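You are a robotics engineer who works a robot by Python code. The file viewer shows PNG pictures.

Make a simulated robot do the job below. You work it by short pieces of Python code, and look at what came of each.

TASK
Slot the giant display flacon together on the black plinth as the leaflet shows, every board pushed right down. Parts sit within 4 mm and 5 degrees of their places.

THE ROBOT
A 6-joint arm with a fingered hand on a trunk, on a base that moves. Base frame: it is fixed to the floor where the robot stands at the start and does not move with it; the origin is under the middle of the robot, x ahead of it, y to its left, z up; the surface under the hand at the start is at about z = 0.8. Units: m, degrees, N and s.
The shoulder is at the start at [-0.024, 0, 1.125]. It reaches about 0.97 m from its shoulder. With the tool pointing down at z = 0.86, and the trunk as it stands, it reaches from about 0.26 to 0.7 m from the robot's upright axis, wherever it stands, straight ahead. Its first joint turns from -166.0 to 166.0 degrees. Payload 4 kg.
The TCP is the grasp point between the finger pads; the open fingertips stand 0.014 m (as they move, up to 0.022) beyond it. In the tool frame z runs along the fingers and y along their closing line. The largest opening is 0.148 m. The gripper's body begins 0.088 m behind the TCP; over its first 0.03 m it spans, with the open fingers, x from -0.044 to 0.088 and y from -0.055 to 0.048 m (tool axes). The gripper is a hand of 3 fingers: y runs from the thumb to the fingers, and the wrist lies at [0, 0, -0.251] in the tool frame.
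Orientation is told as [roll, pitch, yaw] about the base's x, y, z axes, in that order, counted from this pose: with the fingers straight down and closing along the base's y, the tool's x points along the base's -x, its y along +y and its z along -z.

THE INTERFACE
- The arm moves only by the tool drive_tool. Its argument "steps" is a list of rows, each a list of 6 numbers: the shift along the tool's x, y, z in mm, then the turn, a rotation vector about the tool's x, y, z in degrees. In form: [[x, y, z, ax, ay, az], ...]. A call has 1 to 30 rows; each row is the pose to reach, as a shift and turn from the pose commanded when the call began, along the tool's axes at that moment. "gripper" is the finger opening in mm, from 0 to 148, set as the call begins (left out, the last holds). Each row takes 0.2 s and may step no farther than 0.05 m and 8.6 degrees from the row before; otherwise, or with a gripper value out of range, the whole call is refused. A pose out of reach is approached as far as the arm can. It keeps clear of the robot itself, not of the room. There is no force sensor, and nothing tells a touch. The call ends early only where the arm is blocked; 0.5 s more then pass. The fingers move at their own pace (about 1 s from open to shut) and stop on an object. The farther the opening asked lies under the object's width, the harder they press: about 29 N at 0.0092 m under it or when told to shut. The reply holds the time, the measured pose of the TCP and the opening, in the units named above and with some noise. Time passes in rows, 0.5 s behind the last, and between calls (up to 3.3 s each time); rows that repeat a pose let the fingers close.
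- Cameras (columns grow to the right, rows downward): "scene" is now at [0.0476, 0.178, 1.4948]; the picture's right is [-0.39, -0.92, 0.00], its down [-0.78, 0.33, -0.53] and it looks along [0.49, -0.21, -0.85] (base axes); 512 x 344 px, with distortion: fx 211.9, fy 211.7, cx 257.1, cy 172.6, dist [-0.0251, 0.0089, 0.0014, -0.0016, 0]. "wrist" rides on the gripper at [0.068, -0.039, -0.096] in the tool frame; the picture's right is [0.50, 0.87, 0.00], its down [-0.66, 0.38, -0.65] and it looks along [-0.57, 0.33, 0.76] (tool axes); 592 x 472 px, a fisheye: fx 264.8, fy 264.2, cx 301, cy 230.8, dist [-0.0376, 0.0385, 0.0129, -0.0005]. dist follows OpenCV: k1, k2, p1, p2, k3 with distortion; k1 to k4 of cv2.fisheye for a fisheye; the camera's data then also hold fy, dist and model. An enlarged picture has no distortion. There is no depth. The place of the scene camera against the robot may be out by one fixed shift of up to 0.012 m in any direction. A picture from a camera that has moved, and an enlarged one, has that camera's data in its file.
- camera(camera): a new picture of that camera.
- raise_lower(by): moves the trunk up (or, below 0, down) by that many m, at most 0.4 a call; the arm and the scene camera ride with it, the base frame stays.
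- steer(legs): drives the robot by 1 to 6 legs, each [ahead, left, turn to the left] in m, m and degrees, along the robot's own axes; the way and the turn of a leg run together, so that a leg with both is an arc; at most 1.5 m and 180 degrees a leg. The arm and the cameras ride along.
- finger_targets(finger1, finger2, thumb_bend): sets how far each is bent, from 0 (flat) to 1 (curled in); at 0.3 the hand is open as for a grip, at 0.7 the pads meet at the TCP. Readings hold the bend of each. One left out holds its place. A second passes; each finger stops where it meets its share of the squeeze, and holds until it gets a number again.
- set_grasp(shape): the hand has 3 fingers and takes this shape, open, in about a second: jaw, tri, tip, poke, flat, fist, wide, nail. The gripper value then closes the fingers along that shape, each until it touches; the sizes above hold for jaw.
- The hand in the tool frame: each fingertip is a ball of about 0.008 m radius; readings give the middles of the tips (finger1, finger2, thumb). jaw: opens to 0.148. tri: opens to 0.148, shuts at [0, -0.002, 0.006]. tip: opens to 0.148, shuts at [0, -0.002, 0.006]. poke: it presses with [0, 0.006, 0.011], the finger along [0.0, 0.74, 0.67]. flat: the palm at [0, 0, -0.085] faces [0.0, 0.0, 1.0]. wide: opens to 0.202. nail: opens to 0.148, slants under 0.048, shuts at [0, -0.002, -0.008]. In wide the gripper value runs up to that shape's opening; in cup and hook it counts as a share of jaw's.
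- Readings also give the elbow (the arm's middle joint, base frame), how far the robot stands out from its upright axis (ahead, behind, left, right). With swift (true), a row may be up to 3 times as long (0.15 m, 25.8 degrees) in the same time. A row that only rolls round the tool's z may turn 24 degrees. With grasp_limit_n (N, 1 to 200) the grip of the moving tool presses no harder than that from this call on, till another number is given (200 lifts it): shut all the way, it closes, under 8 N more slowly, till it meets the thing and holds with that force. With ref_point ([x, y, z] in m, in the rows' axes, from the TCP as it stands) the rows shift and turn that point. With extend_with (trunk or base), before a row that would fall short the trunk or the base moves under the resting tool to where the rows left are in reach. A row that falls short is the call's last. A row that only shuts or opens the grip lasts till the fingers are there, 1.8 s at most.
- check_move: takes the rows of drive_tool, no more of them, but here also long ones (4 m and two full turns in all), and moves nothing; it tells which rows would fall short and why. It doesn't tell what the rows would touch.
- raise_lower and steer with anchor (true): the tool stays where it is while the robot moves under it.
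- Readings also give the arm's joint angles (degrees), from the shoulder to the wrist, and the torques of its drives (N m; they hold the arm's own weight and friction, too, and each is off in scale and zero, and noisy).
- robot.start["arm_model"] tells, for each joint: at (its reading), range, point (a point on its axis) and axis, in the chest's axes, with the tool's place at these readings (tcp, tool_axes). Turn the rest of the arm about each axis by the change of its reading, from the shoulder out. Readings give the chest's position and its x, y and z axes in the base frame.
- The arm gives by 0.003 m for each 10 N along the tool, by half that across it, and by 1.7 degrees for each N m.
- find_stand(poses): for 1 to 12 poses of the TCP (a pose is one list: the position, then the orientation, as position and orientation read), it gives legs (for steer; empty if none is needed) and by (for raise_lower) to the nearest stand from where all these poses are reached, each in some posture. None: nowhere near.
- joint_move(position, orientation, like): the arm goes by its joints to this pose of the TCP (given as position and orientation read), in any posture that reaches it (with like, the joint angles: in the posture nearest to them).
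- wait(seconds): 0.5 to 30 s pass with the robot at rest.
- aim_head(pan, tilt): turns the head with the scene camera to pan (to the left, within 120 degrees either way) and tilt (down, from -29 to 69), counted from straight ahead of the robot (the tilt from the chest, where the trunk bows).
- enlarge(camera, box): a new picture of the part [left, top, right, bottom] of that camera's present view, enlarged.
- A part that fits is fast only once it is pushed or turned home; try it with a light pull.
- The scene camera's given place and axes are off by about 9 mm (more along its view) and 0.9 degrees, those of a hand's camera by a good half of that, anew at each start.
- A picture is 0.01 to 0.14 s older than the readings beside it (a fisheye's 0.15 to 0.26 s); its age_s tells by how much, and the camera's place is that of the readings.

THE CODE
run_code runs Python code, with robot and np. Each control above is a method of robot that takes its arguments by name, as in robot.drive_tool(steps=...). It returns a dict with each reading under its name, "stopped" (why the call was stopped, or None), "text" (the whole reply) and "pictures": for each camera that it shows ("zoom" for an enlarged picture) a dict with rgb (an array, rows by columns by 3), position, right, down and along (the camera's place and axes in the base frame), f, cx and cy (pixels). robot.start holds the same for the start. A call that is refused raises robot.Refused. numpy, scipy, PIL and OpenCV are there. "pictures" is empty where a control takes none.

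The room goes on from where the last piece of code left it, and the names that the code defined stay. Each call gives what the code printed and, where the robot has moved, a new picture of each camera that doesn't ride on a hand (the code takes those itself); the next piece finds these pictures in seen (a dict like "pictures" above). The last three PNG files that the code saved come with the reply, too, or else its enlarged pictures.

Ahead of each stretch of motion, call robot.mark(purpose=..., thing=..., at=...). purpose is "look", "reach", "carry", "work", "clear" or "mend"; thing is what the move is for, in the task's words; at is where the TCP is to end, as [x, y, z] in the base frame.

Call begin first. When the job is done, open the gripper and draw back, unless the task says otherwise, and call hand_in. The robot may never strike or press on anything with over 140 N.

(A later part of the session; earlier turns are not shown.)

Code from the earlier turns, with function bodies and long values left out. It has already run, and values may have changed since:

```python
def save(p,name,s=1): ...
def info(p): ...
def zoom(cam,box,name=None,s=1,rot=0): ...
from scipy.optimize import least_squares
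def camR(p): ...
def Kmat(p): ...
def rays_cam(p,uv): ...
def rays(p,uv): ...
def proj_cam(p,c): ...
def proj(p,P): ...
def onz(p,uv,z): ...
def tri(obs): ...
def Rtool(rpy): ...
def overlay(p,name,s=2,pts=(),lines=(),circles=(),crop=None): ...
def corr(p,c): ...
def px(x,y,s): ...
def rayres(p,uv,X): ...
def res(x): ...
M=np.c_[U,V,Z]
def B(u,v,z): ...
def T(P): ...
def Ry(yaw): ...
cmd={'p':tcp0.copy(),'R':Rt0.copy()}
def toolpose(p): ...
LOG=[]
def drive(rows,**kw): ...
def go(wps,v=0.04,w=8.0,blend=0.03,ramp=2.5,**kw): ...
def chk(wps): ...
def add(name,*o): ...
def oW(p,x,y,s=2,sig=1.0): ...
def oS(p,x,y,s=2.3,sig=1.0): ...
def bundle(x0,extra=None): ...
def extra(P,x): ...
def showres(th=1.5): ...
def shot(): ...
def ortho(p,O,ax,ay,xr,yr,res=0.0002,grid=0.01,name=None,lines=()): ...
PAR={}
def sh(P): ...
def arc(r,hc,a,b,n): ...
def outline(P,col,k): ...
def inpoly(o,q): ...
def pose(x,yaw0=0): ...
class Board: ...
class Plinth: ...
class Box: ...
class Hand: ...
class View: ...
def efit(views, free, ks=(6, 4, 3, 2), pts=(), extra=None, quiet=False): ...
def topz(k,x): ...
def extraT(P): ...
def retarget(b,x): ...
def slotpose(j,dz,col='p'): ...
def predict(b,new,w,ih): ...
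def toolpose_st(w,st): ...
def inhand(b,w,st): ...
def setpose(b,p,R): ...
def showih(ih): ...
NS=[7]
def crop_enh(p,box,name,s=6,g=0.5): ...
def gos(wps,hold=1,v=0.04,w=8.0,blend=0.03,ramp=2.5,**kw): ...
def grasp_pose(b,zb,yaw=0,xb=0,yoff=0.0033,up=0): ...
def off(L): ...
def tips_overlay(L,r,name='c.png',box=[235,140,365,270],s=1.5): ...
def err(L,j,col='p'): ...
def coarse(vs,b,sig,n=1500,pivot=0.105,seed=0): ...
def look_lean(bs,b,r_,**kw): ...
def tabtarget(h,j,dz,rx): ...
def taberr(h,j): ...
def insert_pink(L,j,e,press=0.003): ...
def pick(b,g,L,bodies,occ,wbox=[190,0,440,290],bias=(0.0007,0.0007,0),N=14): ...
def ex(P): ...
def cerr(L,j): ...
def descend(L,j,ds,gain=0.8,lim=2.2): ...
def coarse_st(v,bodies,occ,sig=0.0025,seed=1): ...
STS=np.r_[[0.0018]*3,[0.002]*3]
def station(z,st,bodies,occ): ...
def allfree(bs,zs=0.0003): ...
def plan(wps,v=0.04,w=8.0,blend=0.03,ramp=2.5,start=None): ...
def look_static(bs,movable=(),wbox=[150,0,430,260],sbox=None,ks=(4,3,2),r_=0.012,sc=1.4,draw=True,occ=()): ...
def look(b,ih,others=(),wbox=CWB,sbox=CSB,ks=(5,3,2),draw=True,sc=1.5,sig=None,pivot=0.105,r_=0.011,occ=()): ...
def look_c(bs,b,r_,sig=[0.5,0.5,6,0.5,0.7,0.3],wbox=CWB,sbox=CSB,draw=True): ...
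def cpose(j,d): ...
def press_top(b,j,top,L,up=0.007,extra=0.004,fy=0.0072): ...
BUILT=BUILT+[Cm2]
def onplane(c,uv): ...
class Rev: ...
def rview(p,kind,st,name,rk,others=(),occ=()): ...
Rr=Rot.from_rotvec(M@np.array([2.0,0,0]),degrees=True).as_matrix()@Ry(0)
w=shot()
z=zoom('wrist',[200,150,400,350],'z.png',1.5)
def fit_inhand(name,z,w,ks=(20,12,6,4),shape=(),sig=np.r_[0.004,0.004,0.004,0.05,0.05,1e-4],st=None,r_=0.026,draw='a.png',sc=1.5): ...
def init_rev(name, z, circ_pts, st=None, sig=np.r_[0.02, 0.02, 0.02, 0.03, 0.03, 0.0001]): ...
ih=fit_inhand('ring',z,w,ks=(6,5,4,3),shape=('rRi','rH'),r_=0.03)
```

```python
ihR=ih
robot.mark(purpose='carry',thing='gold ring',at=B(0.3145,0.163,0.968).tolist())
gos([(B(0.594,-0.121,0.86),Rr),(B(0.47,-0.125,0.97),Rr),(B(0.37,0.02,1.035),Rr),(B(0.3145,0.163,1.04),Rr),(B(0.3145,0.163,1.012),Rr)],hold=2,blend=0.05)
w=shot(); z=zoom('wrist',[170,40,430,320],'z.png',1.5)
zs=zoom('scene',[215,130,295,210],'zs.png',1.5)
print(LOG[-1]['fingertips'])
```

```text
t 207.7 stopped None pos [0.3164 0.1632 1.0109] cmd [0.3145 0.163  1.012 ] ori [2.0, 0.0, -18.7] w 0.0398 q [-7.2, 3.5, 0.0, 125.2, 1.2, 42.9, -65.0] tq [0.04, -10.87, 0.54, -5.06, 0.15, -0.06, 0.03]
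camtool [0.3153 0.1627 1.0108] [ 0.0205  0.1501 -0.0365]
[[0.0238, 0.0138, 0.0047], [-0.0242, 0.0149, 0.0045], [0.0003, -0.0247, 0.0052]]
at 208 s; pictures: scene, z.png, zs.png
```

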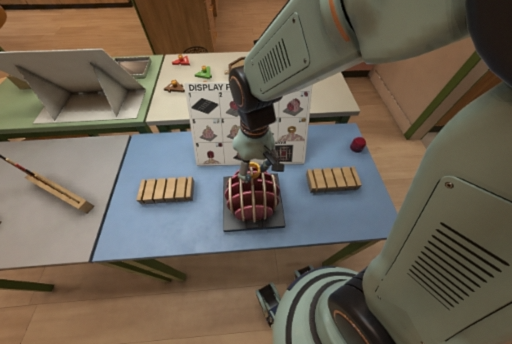

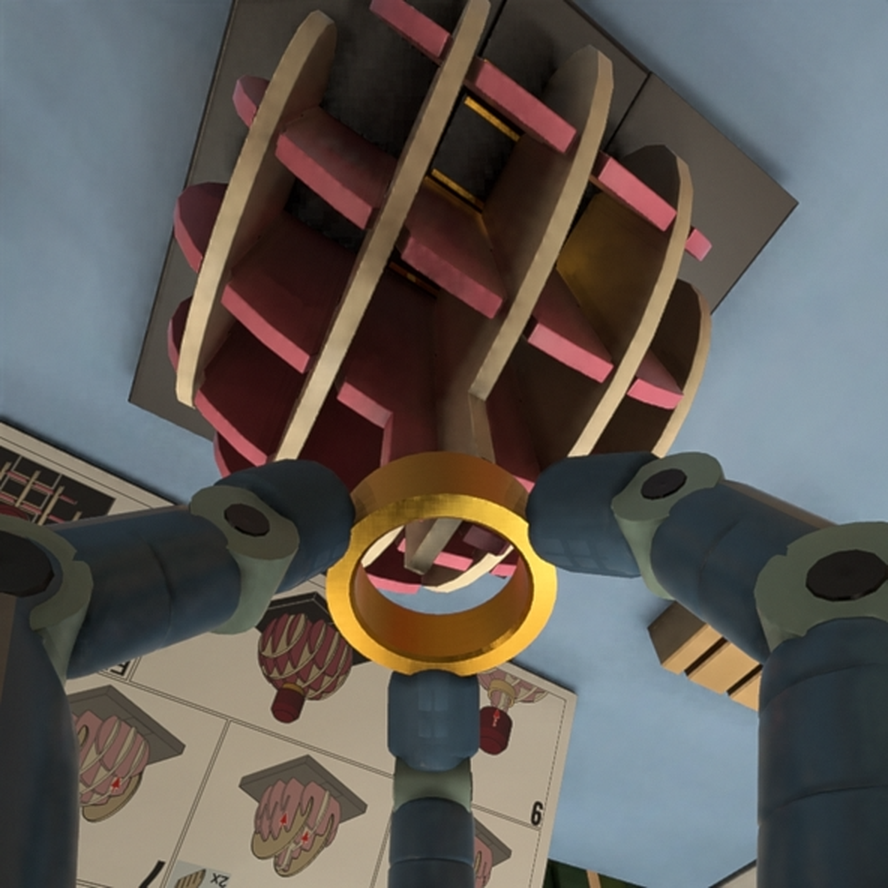

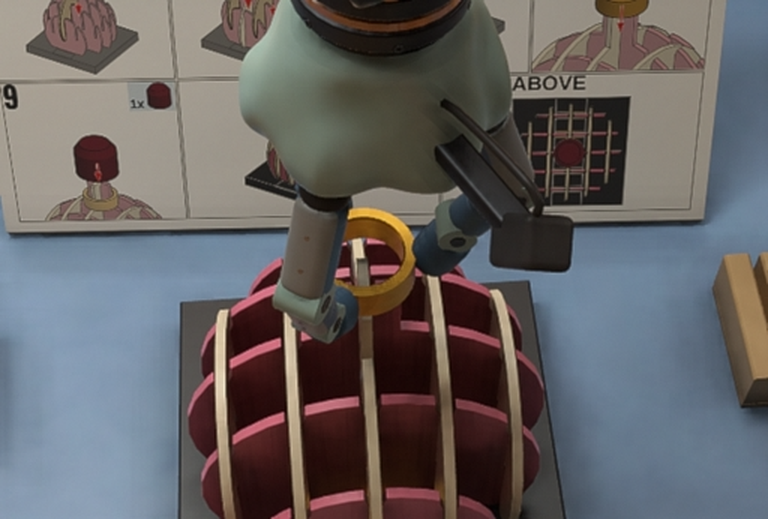

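```python
def setrev(name,ih,tp,tR):
    p=tp+tR@ih[0]; a=M.T@(tR@ih[1][:,2]); PAR[name]=np.r_[T(p),-a[1],a[0],0]
def look_rev(name,ih,r_,wbox=[170,40,430,320],others=(),sbox=[215,130,295,210],sig=np.r_[0.002,0.002,0.002,0.03,0.03,1e-4],ks=(4,3,2),draw=True):
    st='st%d'%NS[0]; NS[0]+=1; PAR[st]=np.zeros(6)
    w=shot(); z=zoom('wrist',wbox); H=Hand(*toolpose(w),r_); setrev(name,ih,*toolpose(w)); b=Rev(name,name)
    station(z,st,BUILT,[H,b]+list(others))
    setrev(name,ih,*toolpose_st(w,st)); H=Hand(*toolpose_st(w,st),r_)
    v=rview(z,'w',st,name,name,others=BUILT,occ=[H]+list(others)); vs=[v]
    efit(vs,{st:(0,STS),name:(None,sig)},ks=ks)
    ih2=inhand(b,w,st); print('tool',T(toolpose_st(w,st)[0]),'cmd',T(cmd['p']),'in hand',np.round(ih2[0]*1000,1),np.round(ih2[1][:,2],4))
    if draw:
        v.draw('a.png',1.7)
        zs=zoom('scene',sbox); v2=rview(zs,'s',None,name,name,others=BUILT,occ=[H]+list(others)); v2.draw('b.png',1.5)
    return dict(w=w,st=st,vs=vs,ih=ih2)
L=look_rev('ring',ihR,0.028)
```

```text
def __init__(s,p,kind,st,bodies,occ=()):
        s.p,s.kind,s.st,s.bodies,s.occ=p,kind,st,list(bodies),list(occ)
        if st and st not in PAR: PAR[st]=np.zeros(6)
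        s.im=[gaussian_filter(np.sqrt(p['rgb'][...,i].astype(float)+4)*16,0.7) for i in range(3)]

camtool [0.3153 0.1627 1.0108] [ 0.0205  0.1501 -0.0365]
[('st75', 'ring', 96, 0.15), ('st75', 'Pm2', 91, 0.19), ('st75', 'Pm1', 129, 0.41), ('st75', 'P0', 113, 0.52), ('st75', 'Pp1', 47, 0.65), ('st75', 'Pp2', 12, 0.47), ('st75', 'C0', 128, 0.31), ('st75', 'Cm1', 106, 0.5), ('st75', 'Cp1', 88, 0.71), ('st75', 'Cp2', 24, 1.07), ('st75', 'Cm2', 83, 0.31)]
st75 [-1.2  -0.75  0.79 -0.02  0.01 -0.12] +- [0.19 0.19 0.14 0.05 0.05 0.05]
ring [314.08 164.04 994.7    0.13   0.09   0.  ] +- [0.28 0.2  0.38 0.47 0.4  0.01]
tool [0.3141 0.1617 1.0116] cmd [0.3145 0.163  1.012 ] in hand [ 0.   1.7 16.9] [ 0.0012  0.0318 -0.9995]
at 208 s; pictures: a.png, b.png
```

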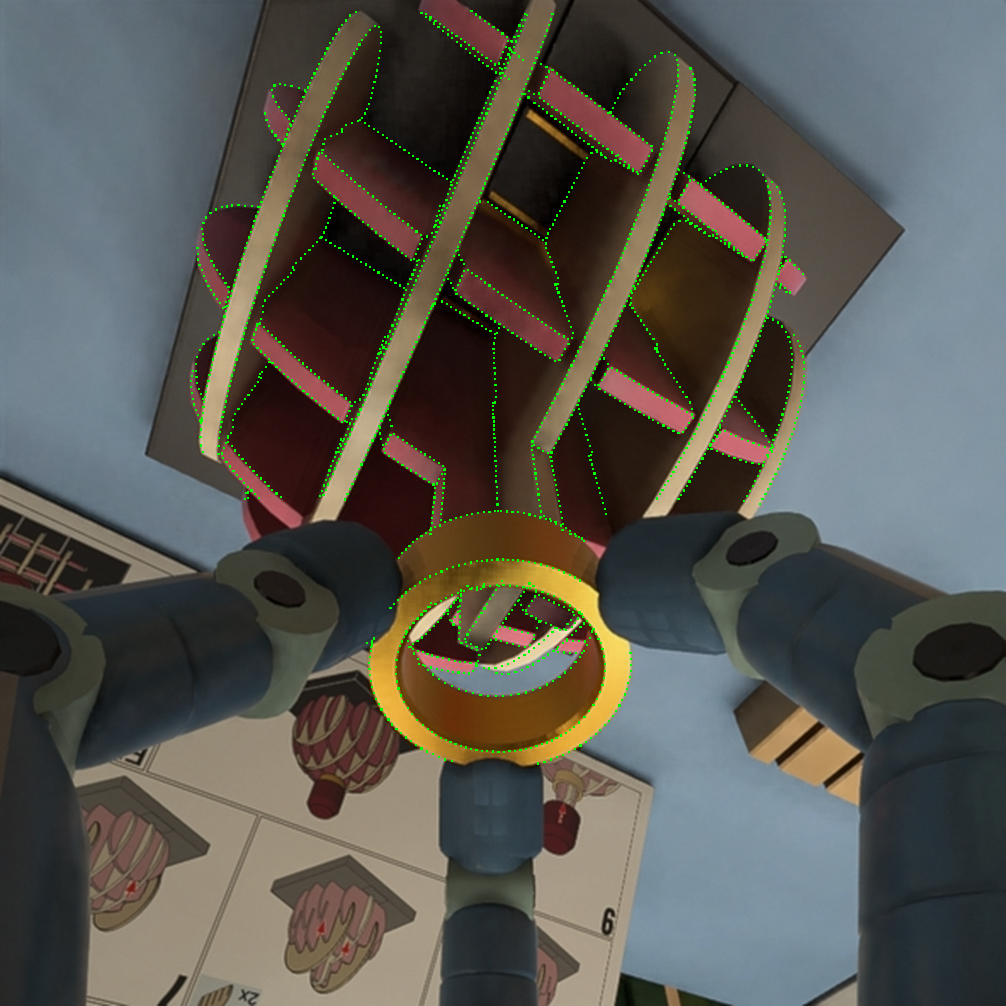

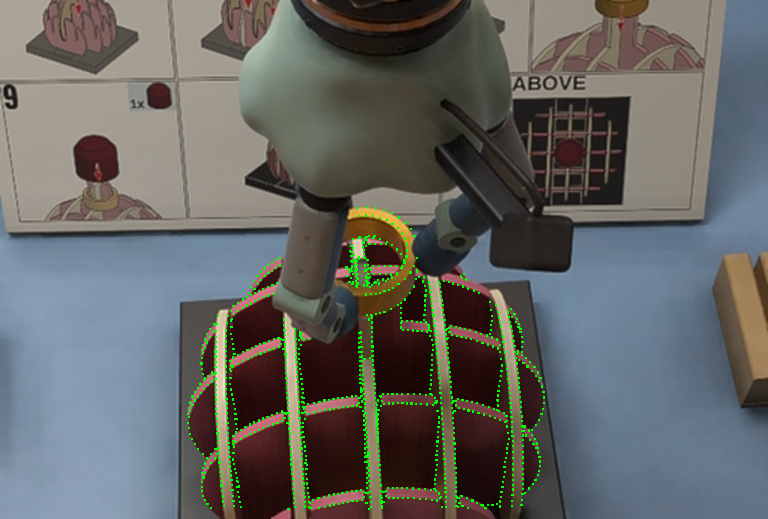

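```python
c=T(cmd['p'])
gos([(B(c[0]-0.0026,c[1]+0.0011,c[2]-0.004),Rr),(B(c[0]-0.0026,c[1]+0.0011,c[2]-0.0085),Rr)],hold=1,v=0.005,ramp=1,blend=0.002)
L=look_rev('ring',L['ih'],0.028)
```

```text
t 208.7 stopped None pos [0.3115 0.1632 1.0034] cmd [0.3119 0.1641 1.0035] ori [2.0, 0.0, -18.7] w 0.0396 q [-7.6, 4.0, 0.0, 126.4, 1.2, 41.3, -64.7] tq [0.15, -11.29, 0.53, -5.07, 0.02, -0.04, 0.01]
camtool [0.3102 0.1624 1.0037] [ 0.0399  0.0882 -0.0332]
[('st76', 'ring', 95, 0.13), ('st76', 'Pm2', 96, 0.33), ('st76', 'Pm1', 134, 0.48), ('st76', 'P0', 115, 0.55), ('st76', 'Pp1', 40, 0.6), ('st76', 'Pp2', 8, 0.45), ('st76', 'C0', 129, 0.38), ('st76', 'Cm1', 115, 0.58), ('st76', 'Cp1', 91, 0.67), ('st76', 'Cp2', 23, 1.28), ('st76', 'Cm2', 85, 0.26)]
st76 [ 0.78  0.25  0.26  0.01  0.03 -0.11] +- [0.19 0.18 0.13 0.05 0.05 0.05]
ring [310.97 164.86 987.02   0.25   0.05   0.  ] +- [0.28 0.21 0.38 0.48 0.41 0.01]
tool [0.311  0.1625 1.0039] cmd [0.3119 0.1641 1.0035] in hand [-0.   1.8 17. ] [ 0.0014  0.0309 -0.9995]
at 209 s; pictures: scene, a.png, b.png
```

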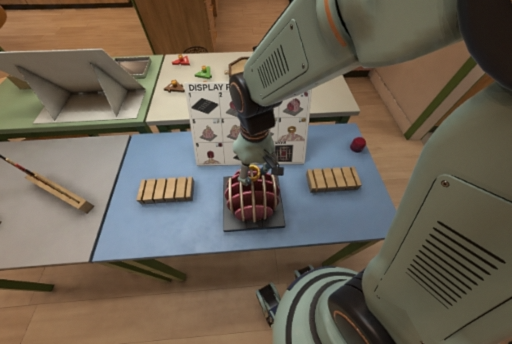

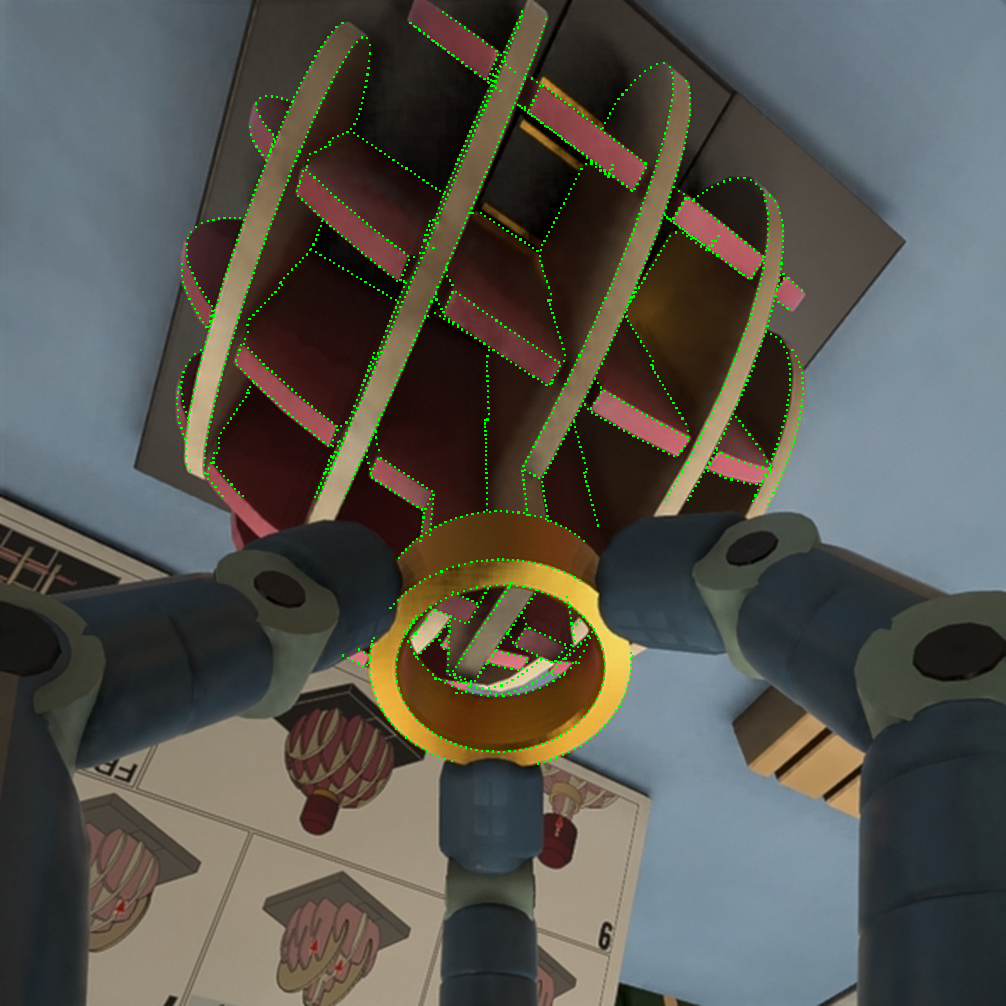

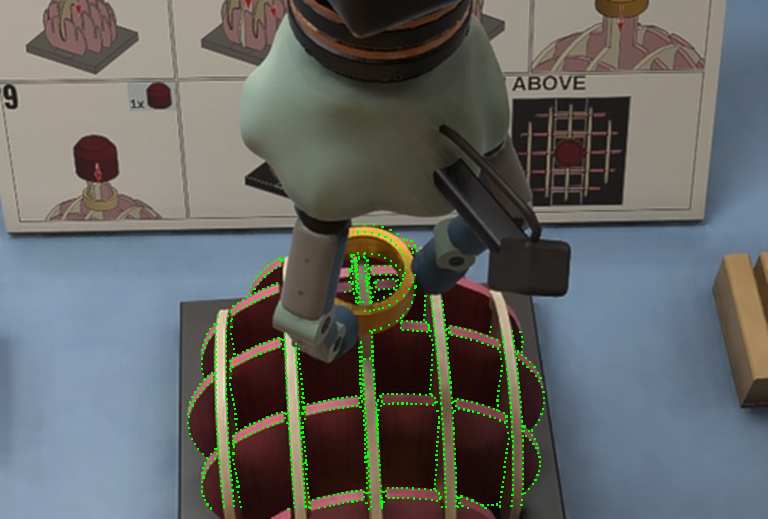

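```python
c=T(cmd['p'])
gos([(B(c[0]+0.0005,c[1]+0.0003,c[2]-0.004),Rr),(B(c[0]+0.0005,c[1]+0.0003,0.9662),Rr)],hold=1,v=0.007,ramp=2,blend=0.002)
print(LOG[-1]['fingertips'])
L=look_rev('ring',L['ih'],0.028,ks=(6,4,3,2))
```

```text
t 210.7 stopped None pos [0.3126 0.1642 0.9692] cmd [0.3124 0.1644 0.9662] ori [2.0, -0.1, -18.7] w 0.0393 q [-7.5, 8.3, 0.0, 128.0, 1.3, 35.2, -65.0] tq [0.12, -9.88, 0.59, -3.43, 0.08, -0.27, -0.01]
[[0.0238, 0.0138, 0.0047], [-0.0241, 0.0146, 0.0046], [0.0003, -0.0247, 0.0052]]
camtool [0.3126 0.162  0.9666] [-0.0423  0.0366 -0.015 ]
[('st77', 'ring', 63, 0.19), ('st77', 'Pm2', 78, 0.62), ('st77', 'Pm1', 135, 0.56), ('st77', 'P0', 143, 0.41), ('st77', 'Pp1', 37, 0.92), ('st77', 'Pp2', 23, 0.67), ('st77', 'C0', 161, 0.33), ('st77', 'Cm1', 115, 0.66), ('st77', 'Cp1', 73, 0.93), ('st77', 'Cp2', 31, 1.06), ('st77', 'Cm2', 96, 0.4)]
st77 [-1.92  1.12  1.36  0.11  0.05 -0.16] +- [0.14 0.12 0.08 0.04 0.05 0.04]
ring [310.59 165.49 951.75   0.21  -0.17   0.  ] +- [0.3  0.23 0.43 0.64 0.58 0.01]
tool [0.3107 0.1631 0.968 ] cmd [0.3124 0.1644 0.9662] in hand [ 0.1  1.8 16.3] [ 0.0042  0.0323 -0.9995]
at 211 s; pictures: scene, a.png, b.png
```

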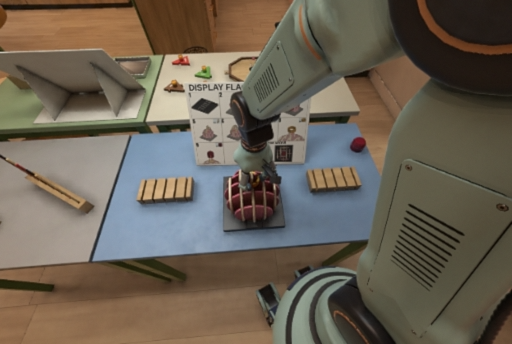

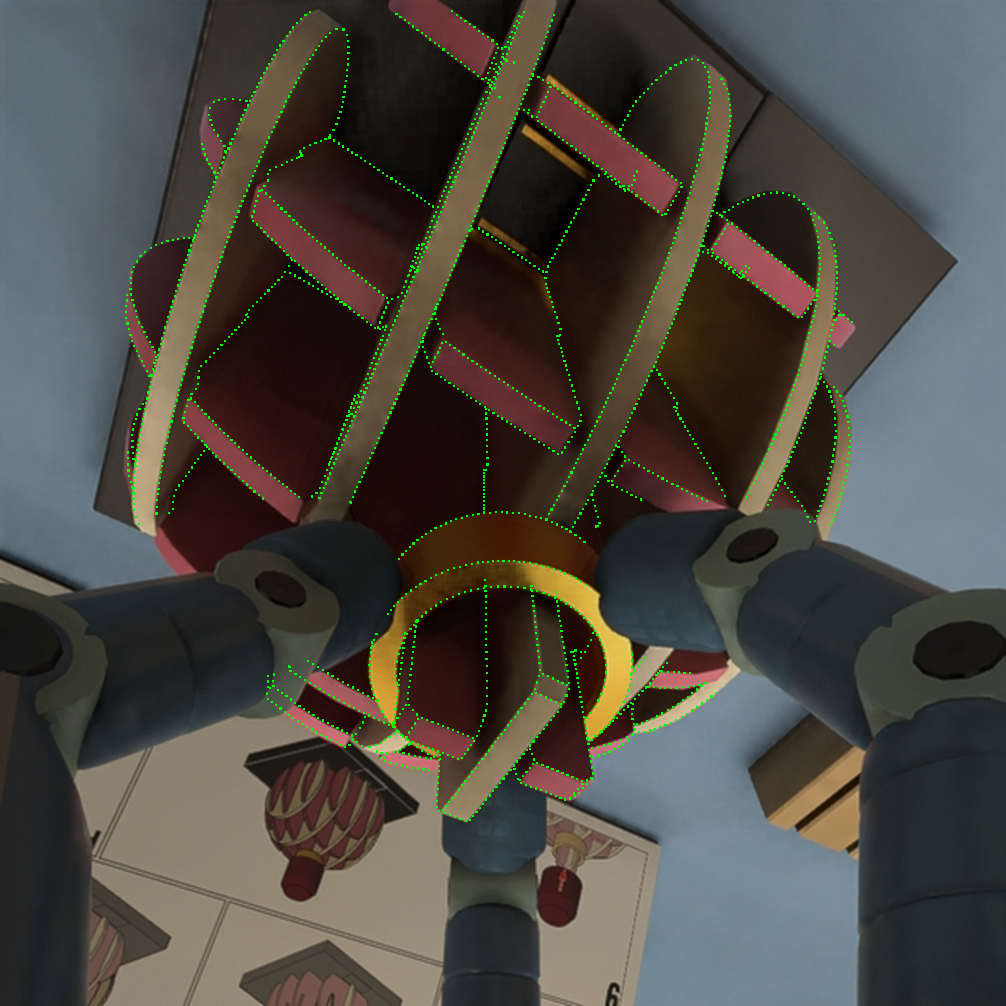

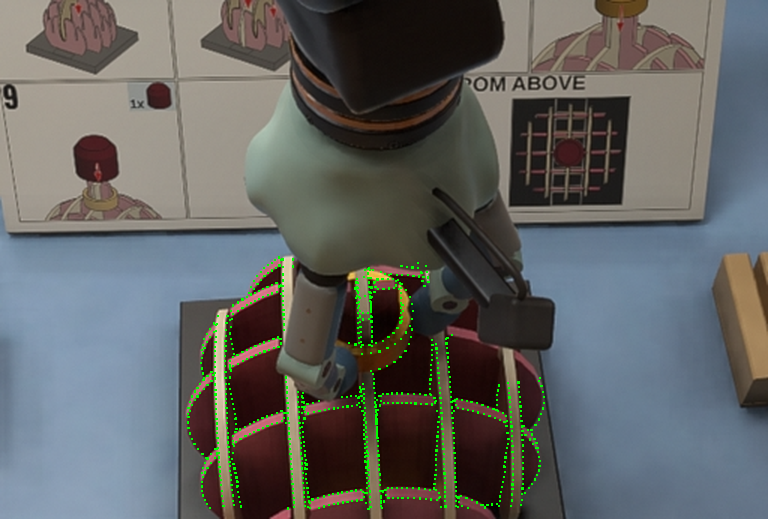

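```python
robot.mark(purpose='clear',thing='gold ring',at=B(0.3124,0.1644,1.015).tolist())
drive([[0]*6],gripper=74)
robot.mark(purpose='reach',thing='cap',at=B(0.527,-0.284,0.832).tolist())
R0c=Ry(0)
gos([(B(0.3124,0.1644,1.035),Rr),(B(0.38,-0.01,1.03),R0c),(B(0.49,-0.23,0.95),R0c),(B(0.527,-0.284,0.905),R0c),(B(0.527,-0.284,0.875),R0c)],hold=2,blend=0.025)
w=shot(); z=zoom('wrist',[200,90,400,290],'z.png',1.5)
zs=zoom('scene',[215,140,295,220],'zs.png',1.5)
```

```text
t 211.9 stopped None pos [0.313  0.1634 0.9664] cmd [0.3124 0.1644 0.9662] ori [2.0, 0.0, -18.7] w 0.0737 q [-7.5, 8.5, 0.0, 128.1, 1.4, 34.9, -65.0] tq [0.01, -12.1, 0.8, -4.67, 0.02, -0.05, -0.01]
t 216.0 stopped None pos [ 0.5268 -0.2853  0.8724] cmd [ 0.527 -0.284  0.875] ori [0.0, 0.0, -18.7] w 0.0738 q [45.6, 48.9, 0.0, 75.3, 7.0, 50.8, -121.2] tq [2.38, -23.22, 0.7, -5.62, 0.01, -0.15, -0.01]
camtool [ 0.527  -0.2859  0.8722] [0.0662 0.0929 0.0798]
at 216 s; pictures: scene, z.png, zs.png
```

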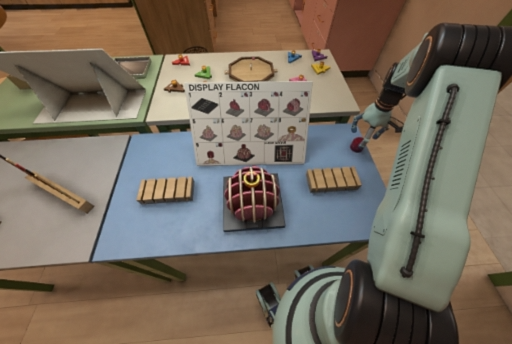

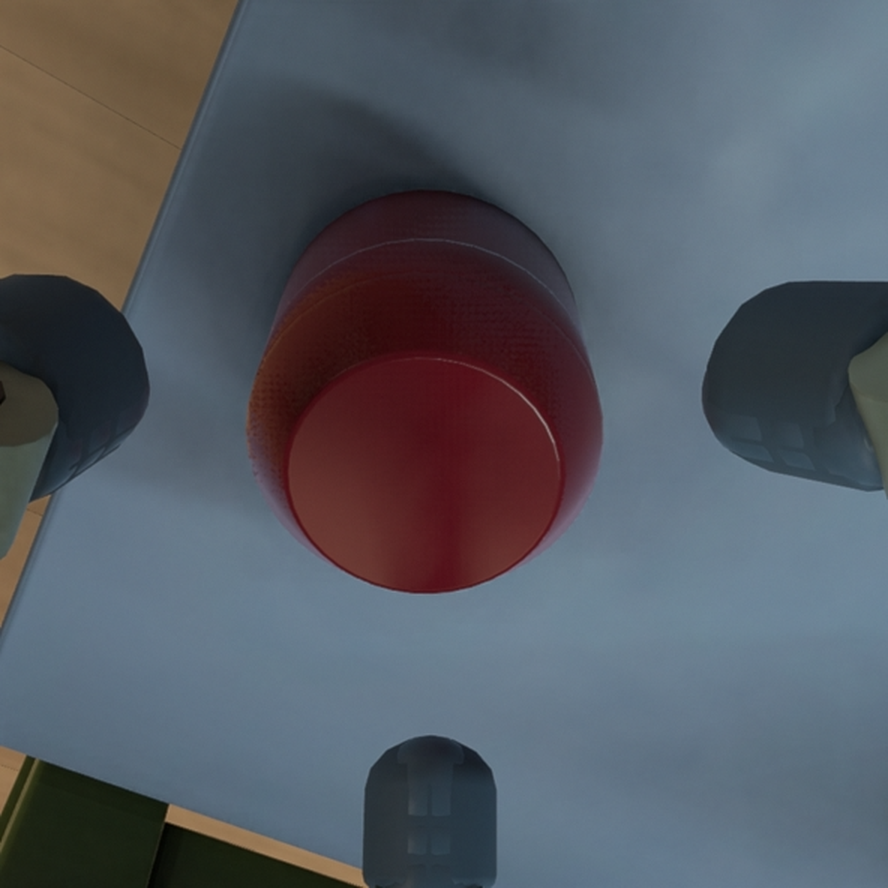

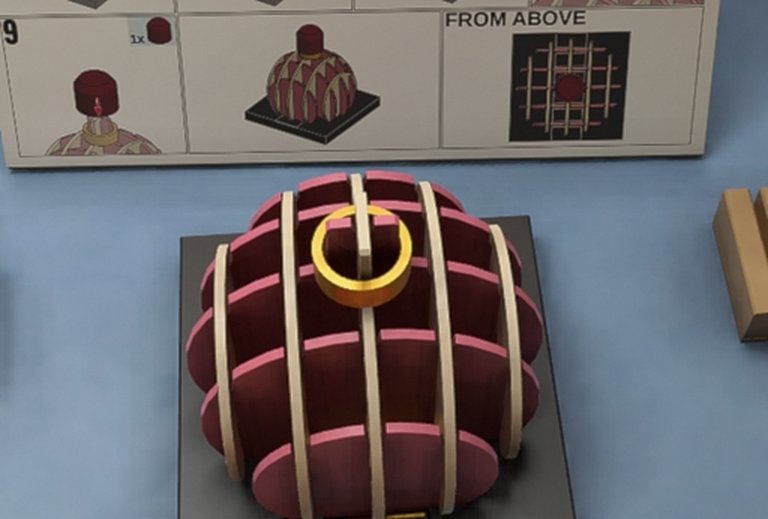

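```python
# ring from scene cam
zs=zoom('scene',[228,150,280,210])
PAR['ring']=np.r_[0.3117,0.1651,0.951,0,0,0]
v=rview(zs,'s','stS1','ring','ring',others=BUILT)
efit([v],{'stS1':(0,STS),'ring':(None,np.r_[0.0005,0.0005,0.003,0.02,0.02,1e-4])},ks=(5,3,2)); v.draw('b.png',1.5)
ringS=PAR['ring'].copy()
init_rev('cap',z,[(PAR['cRt'][0],PAR['cH'][0],[np.array(a)/1.5 for a in [(289,475),(561,470),(425,357),(425,593)]]),(PAR['cR'][0],0,[np.array((425,190))/1.5])],sig=np.r_[0.01,0.01,0.001,0.002,0.002,1e-4])
ih=fit_inhand('cap',z,w,ks=(8,5,4,3),shape=('cR','cRt','cH','cH1'),r_=0.045,sig=np.r_[0.004,0.004,0.001,0.002,0.002,1e-4])
```

```text
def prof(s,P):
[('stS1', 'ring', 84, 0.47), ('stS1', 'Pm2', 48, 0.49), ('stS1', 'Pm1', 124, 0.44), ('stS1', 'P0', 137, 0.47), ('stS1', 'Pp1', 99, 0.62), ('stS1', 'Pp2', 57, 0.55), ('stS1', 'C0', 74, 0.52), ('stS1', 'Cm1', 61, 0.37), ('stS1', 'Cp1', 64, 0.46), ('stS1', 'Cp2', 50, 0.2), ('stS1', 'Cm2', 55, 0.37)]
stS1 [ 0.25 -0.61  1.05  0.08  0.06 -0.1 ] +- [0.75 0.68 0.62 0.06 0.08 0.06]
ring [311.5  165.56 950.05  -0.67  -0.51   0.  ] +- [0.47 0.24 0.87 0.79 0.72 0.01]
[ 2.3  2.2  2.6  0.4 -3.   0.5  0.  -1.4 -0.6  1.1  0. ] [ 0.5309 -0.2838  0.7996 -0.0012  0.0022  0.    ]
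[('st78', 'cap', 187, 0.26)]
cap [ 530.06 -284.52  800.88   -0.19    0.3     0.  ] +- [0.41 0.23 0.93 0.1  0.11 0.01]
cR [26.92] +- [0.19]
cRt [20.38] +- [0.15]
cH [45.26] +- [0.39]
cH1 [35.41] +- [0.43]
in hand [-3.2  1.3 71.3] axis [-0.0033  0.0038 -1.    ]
at 216 s; pictures: b.png, a.png
```

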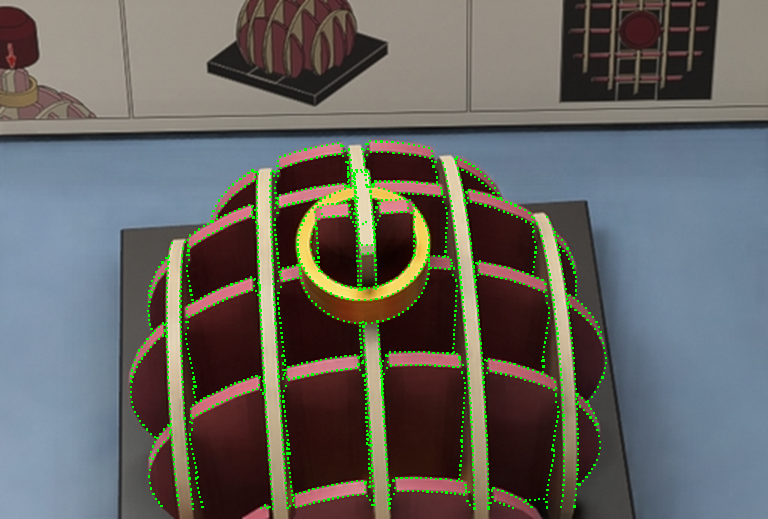

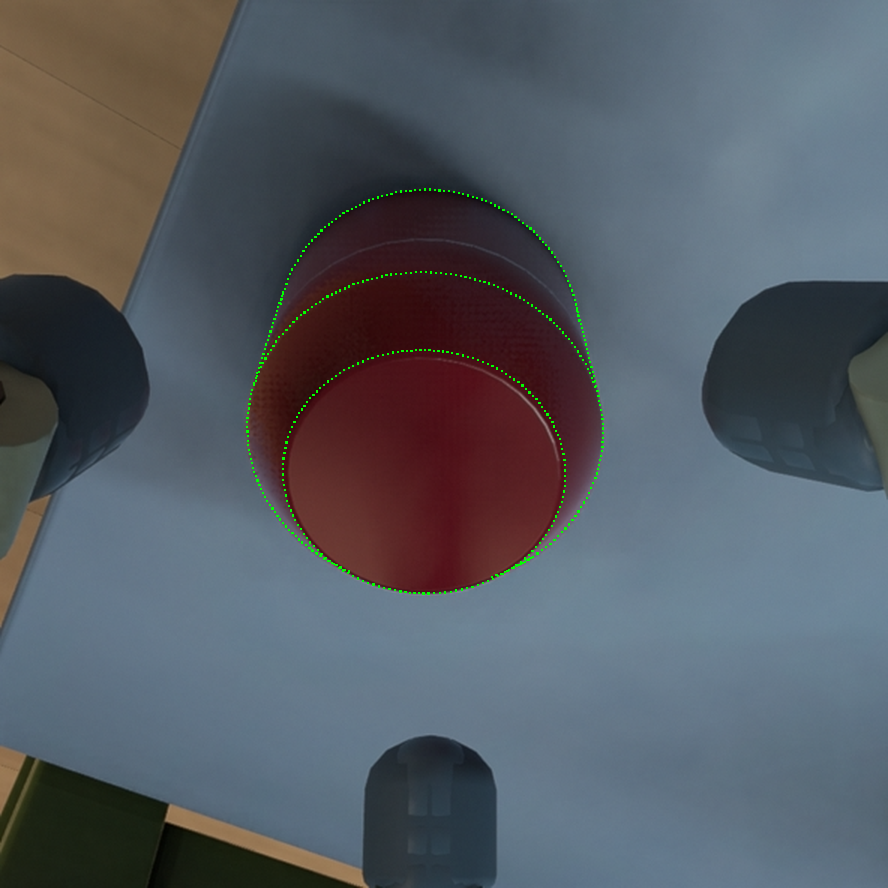

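```python
gos([(B(0.5302,-0.283,0.86),R0c),(B(0.5302,-0.283,0.8335),R0c)],hold=0,v=0.02,ramp=1.5)
drive([[0]*6],gripper=0,grasp_limit_n=15)
print(LOG[-1]['fingertips'],LOG[-1]['bend'])
w=shot(); z=zoom('wrist',[190,140,410,360],'z.png',1.5)
```

```text
t 217.2 stopped None pos [ 0.5313 -0.281   0.8312] cmd [ 0.5302 -0.283   0.8335] ori [0.0, 0.0, -18.7] w 0.0738 q [44.8, 53.1, 0.0, 74.1, 7.3, 47.7, -120.8] tq [2.55, -23.39, 0.74, -5.36, 0.08, -0.15, -0.04]
t 218.7 stopped None pos [ 0.5313 -0.2811  0.8312] cmd [ 0.5302 -0.283   0.8335] ori [0.0, 0.0, -18.7] w 0.0485 q [44.8, 53.1, 0.0, 74.2, 7.3, 47.6, -120.8] tq [2.44, -22.77, 0.34, -5.82, -0.05, 0.01, 0.03]
[[0.0291, 0.0182, 0.0064], [-0.0265, 0.0163, 0.0057], [-0.0008, -0.0314, 0.0057]] [0.56, 0.57, 0.57]
camtool [ 0.5308 -0.2813  0.8325] [ 0.0431  0.2025 -0.0406]
at 219 s; pictures: scene, z.png
```

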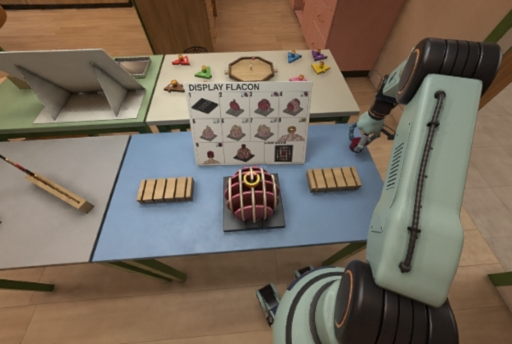

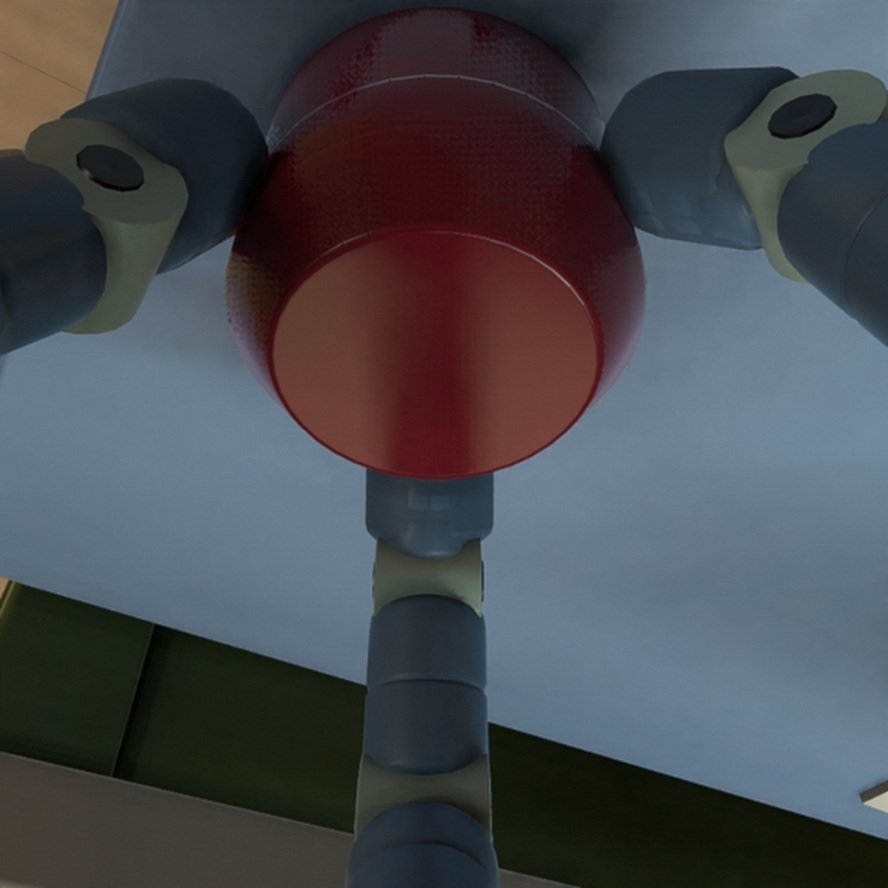

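```python
z=zoom('wrist',[190,120,410,340],'z.png',1.5)
setrev('cap',(np.array([0.001,0.001,0.030]),np.diag([1,-1,-1.])),*toolpose(w))
dy=20*888/220
init_rev('cap',z,[(PAR['cRt'][0],PAR['cH'][0],[(np.array(a)+[0,dy])/1.5 for a in [(268,360),(605,355),(437,226),(435,479)]]),(PAR['cR'][0],0,[(np.array((430,7))+[0,dy])/1.5])],sig=np.r_[0.01,0.01,0.002,0.01,0.01,1e-4])
ih=fit_inhand('cap',z,w,ks=(6,5,4,3),r_=0.033,sig=np.r_[0.004,0.004,0.002,0.01,0.01,1e-4])
```

```text
[ 0.1  0.   0.6  0.7 -0.2  0.   0.1 -1.8 -0.6  1.1  0. ] [ 0.5301 -0.2796  0.799  -0.0068  0.0145  0.    ]
[('st79', 'cap', 182, 0.55)]
cap [ 529.55 -280.29  801.03   -0.77    0.52    0.  ] +- [0.1  0.1  0.15 0.17 0.16 0.01]
in hand [ 1.1  1.  31.5] axis [-0.0055  0.0131 -0.9999]
at 219 s; pictures: z.png, a.png
```

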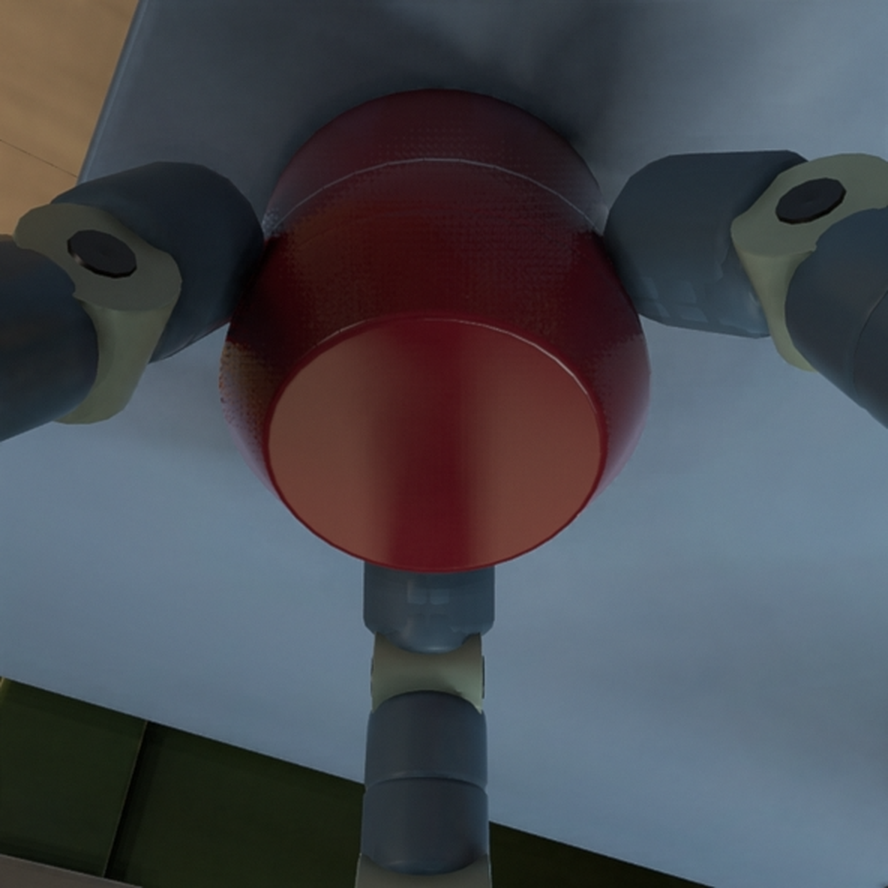

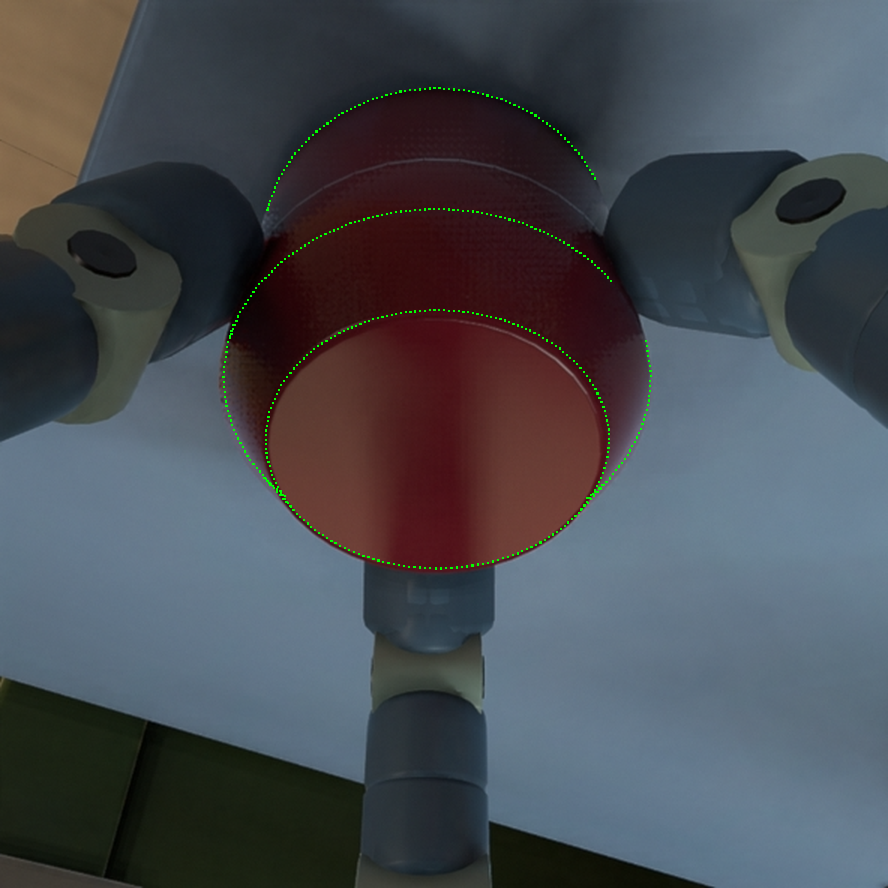

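```python
ihC=(np.array([0.0013,0.001,0.0315]),np.diag([1,-1,-1.]))
robot.mark(purpose='carry',thing='cap',at=B(0.3134,0.1655,0.998).tolist())
gos([(B(0.5302,-0.283,0.875),R0c),(B(0.46,-0.19,0.985),R0c),(B(0.37,0.02,1.05),R0c),(B(0.3134,0.1655,1.055),R0c),(B(0.3134,0.1655,1.0245),R0c)],hold=2,blend=0.05)
print(LOG[-1]['fingertips'])
PAR['ring']=np.r_[0.3115,0.1653,0.9507,0,0,0]; RING=Rev('ring','ring')
L=look_rev('cap',ihC,0.033,others=[RING],sig=np.r_[0.002,0.002,0.002,0.015,0.015,1e-4])
```

```text
t 222.9 stopped None pos [0.3117 0.1638 1.0253] cmd [0.3134 0.1655 1.0245] ori [0.0, 0.0, -18.7] w 0.0488 q [-9.0, 2.4, 0.0, 124.0, -1.6, 46.1, -61.3] tq [0.66, -11.48, 0.99, -5.48, 0.12, -0.06, -0.04]
[[0.0286, 0.0157, 0.0046], [-0.0278, 0.0155, 0.0049], [-0.0008, -0.0314, 0.0057]]
camtool [0.3122 0.1639 1.0239] [ 0.0431  0.2025 -0.0434]
[('st80', 'cap', 117, 0.43), ('st80', 'Pm2', 96, 0.34), ('st80', 'Pm1', 124, 0.41), ('st80', 'P0', 82, 0.37), ('st80', 'Pp1', 36, 0.72), ('st80', 'Pp2', 1, 0.41), ('st80', 'C0', 81, 0.3), ('st80', 'Cm1', 74, 0.46), ('st80', 'Cp1', 73, 0.49), ('st80', 'Cp2', 22, 0.88), ('st80', 'Cm2', 78, 0.39)]
st80 [-1.21 -0.6   0.97  0.07  0.04 -0.14] +- [0.23 0.24 0.19 0.06 0.06 0.05]
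cap [309.73 164.58 994.96   0.4   -0.16   0.  ] +- [0.22 0.19 0.31 0.26 0.26 0.01]
tool [0.3111 0.1633 1.0249] cmd [0.3134 0.1655 1.0245] in hand [ 1.2  1.3 30. ] [ 0.0071 -0.0062 -1.    ]
at 223 s; pictures: scene, a.png, b.png
```

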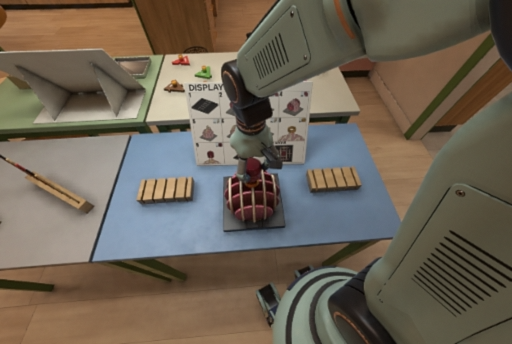

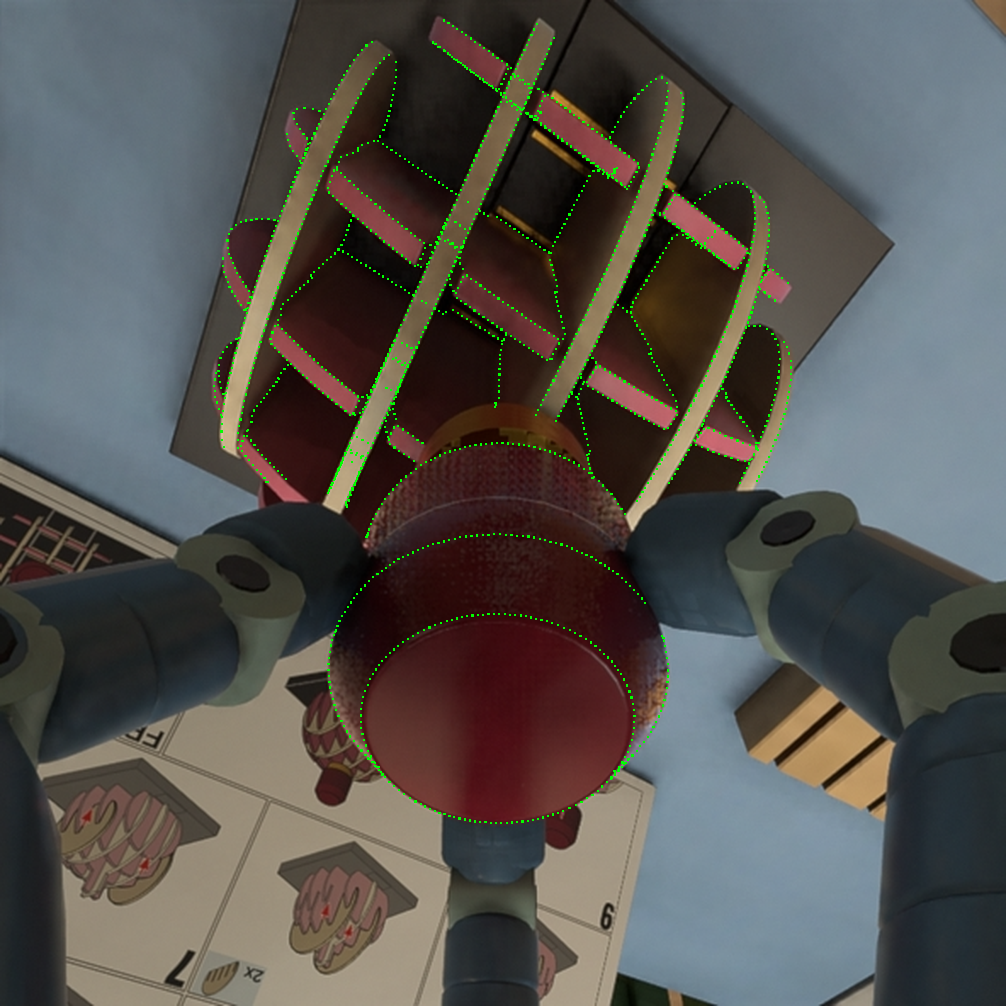

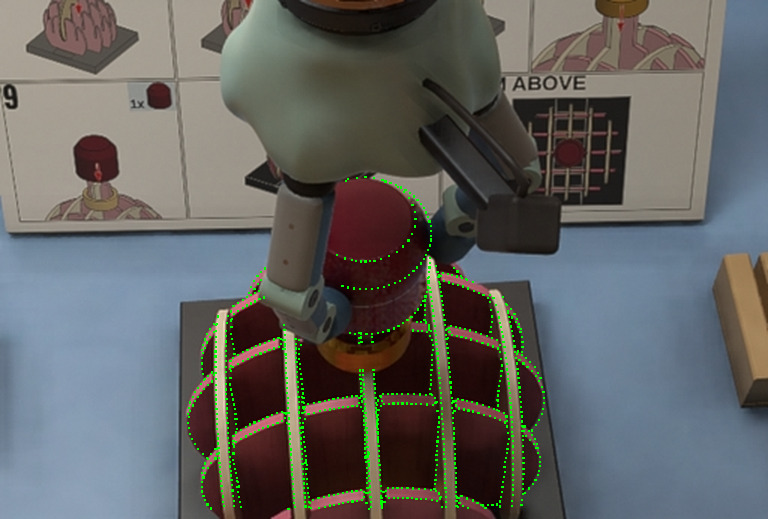

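```python
c=T(cmd['p'])
gos([(B(c[0]+0.0016,c[1]+0.0009,c[2]-0.004),R0c),(B(c[0]+0.0016,c[1]+0.0009,c[2]-0.0085),R0c)],hold=1,v=0.005,ramp=1,blend=0.002)
print(LOG[-1]['fingertips'])
L=look_rev('cap',L['ih'],0.033,others=[RING],sig=np.r_[0.002,0.002,0.002,0.015,0.015,1e-4])
```

```text
t 223.9 stopped None pos [0.3155 0.1659 1.0161] cmd [0.315  0.1664 1.016 ] ori [0.0, 0.0, -18.7] w 0.0488 q [-9.1, 3.6, 0.0, 124.2, -1.7, 44.7, -61.1] tq [-0.5, -10.71, 0.76, -6.05, 0.01, 0.02, 0.07]
[[0.0286, 0.0157, 0.0046], [-0.0278, 0.0155, 0.0049], [-0.0008, -0.0314, 0.0057]]
camtool [0.313  0.165  1.0154] [ 0.0807  0.1791 -0.1171]
[('st81', 'cap', 115, 0.48), ('st81', 'Pm2', 99, 0.27), ('st81', 'Pm1', 133, 0.33), ('st81', 'P0', 77, 0.38), ('st81', 'Pp1', 32, 0.7), ('st81', 'Pp2', 1, 1.12), ('st81', 'C0', 84, 0.33), ('st81', 'Cm1', 78, 0.52), ('st81', 'Cp1', 75, 0.46), ('st81', 'Cp2', 25, 0.96), ('st81', 'Cm2', 82, 0.48)]
st81 [-0.27  0.19  0.62  0.09  0.   -0.08] +- [0.21 0.22 0.17 0.06 0.06 0.05]
cap [311.46 166.54 986.3    0.44  -0.31   0.  ] +- [0.21 0.19 0.29 0.27 0.26 0.01]
tool [0.3128 0.1652 1.0161] cmd [0.315  0.1664 1.016 ] in hand [ 1.2  1.2 29.8] [ 0.0089 -0.0058 -0.9999]
at 224 s; pictures: scene, a.png, b.png
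```

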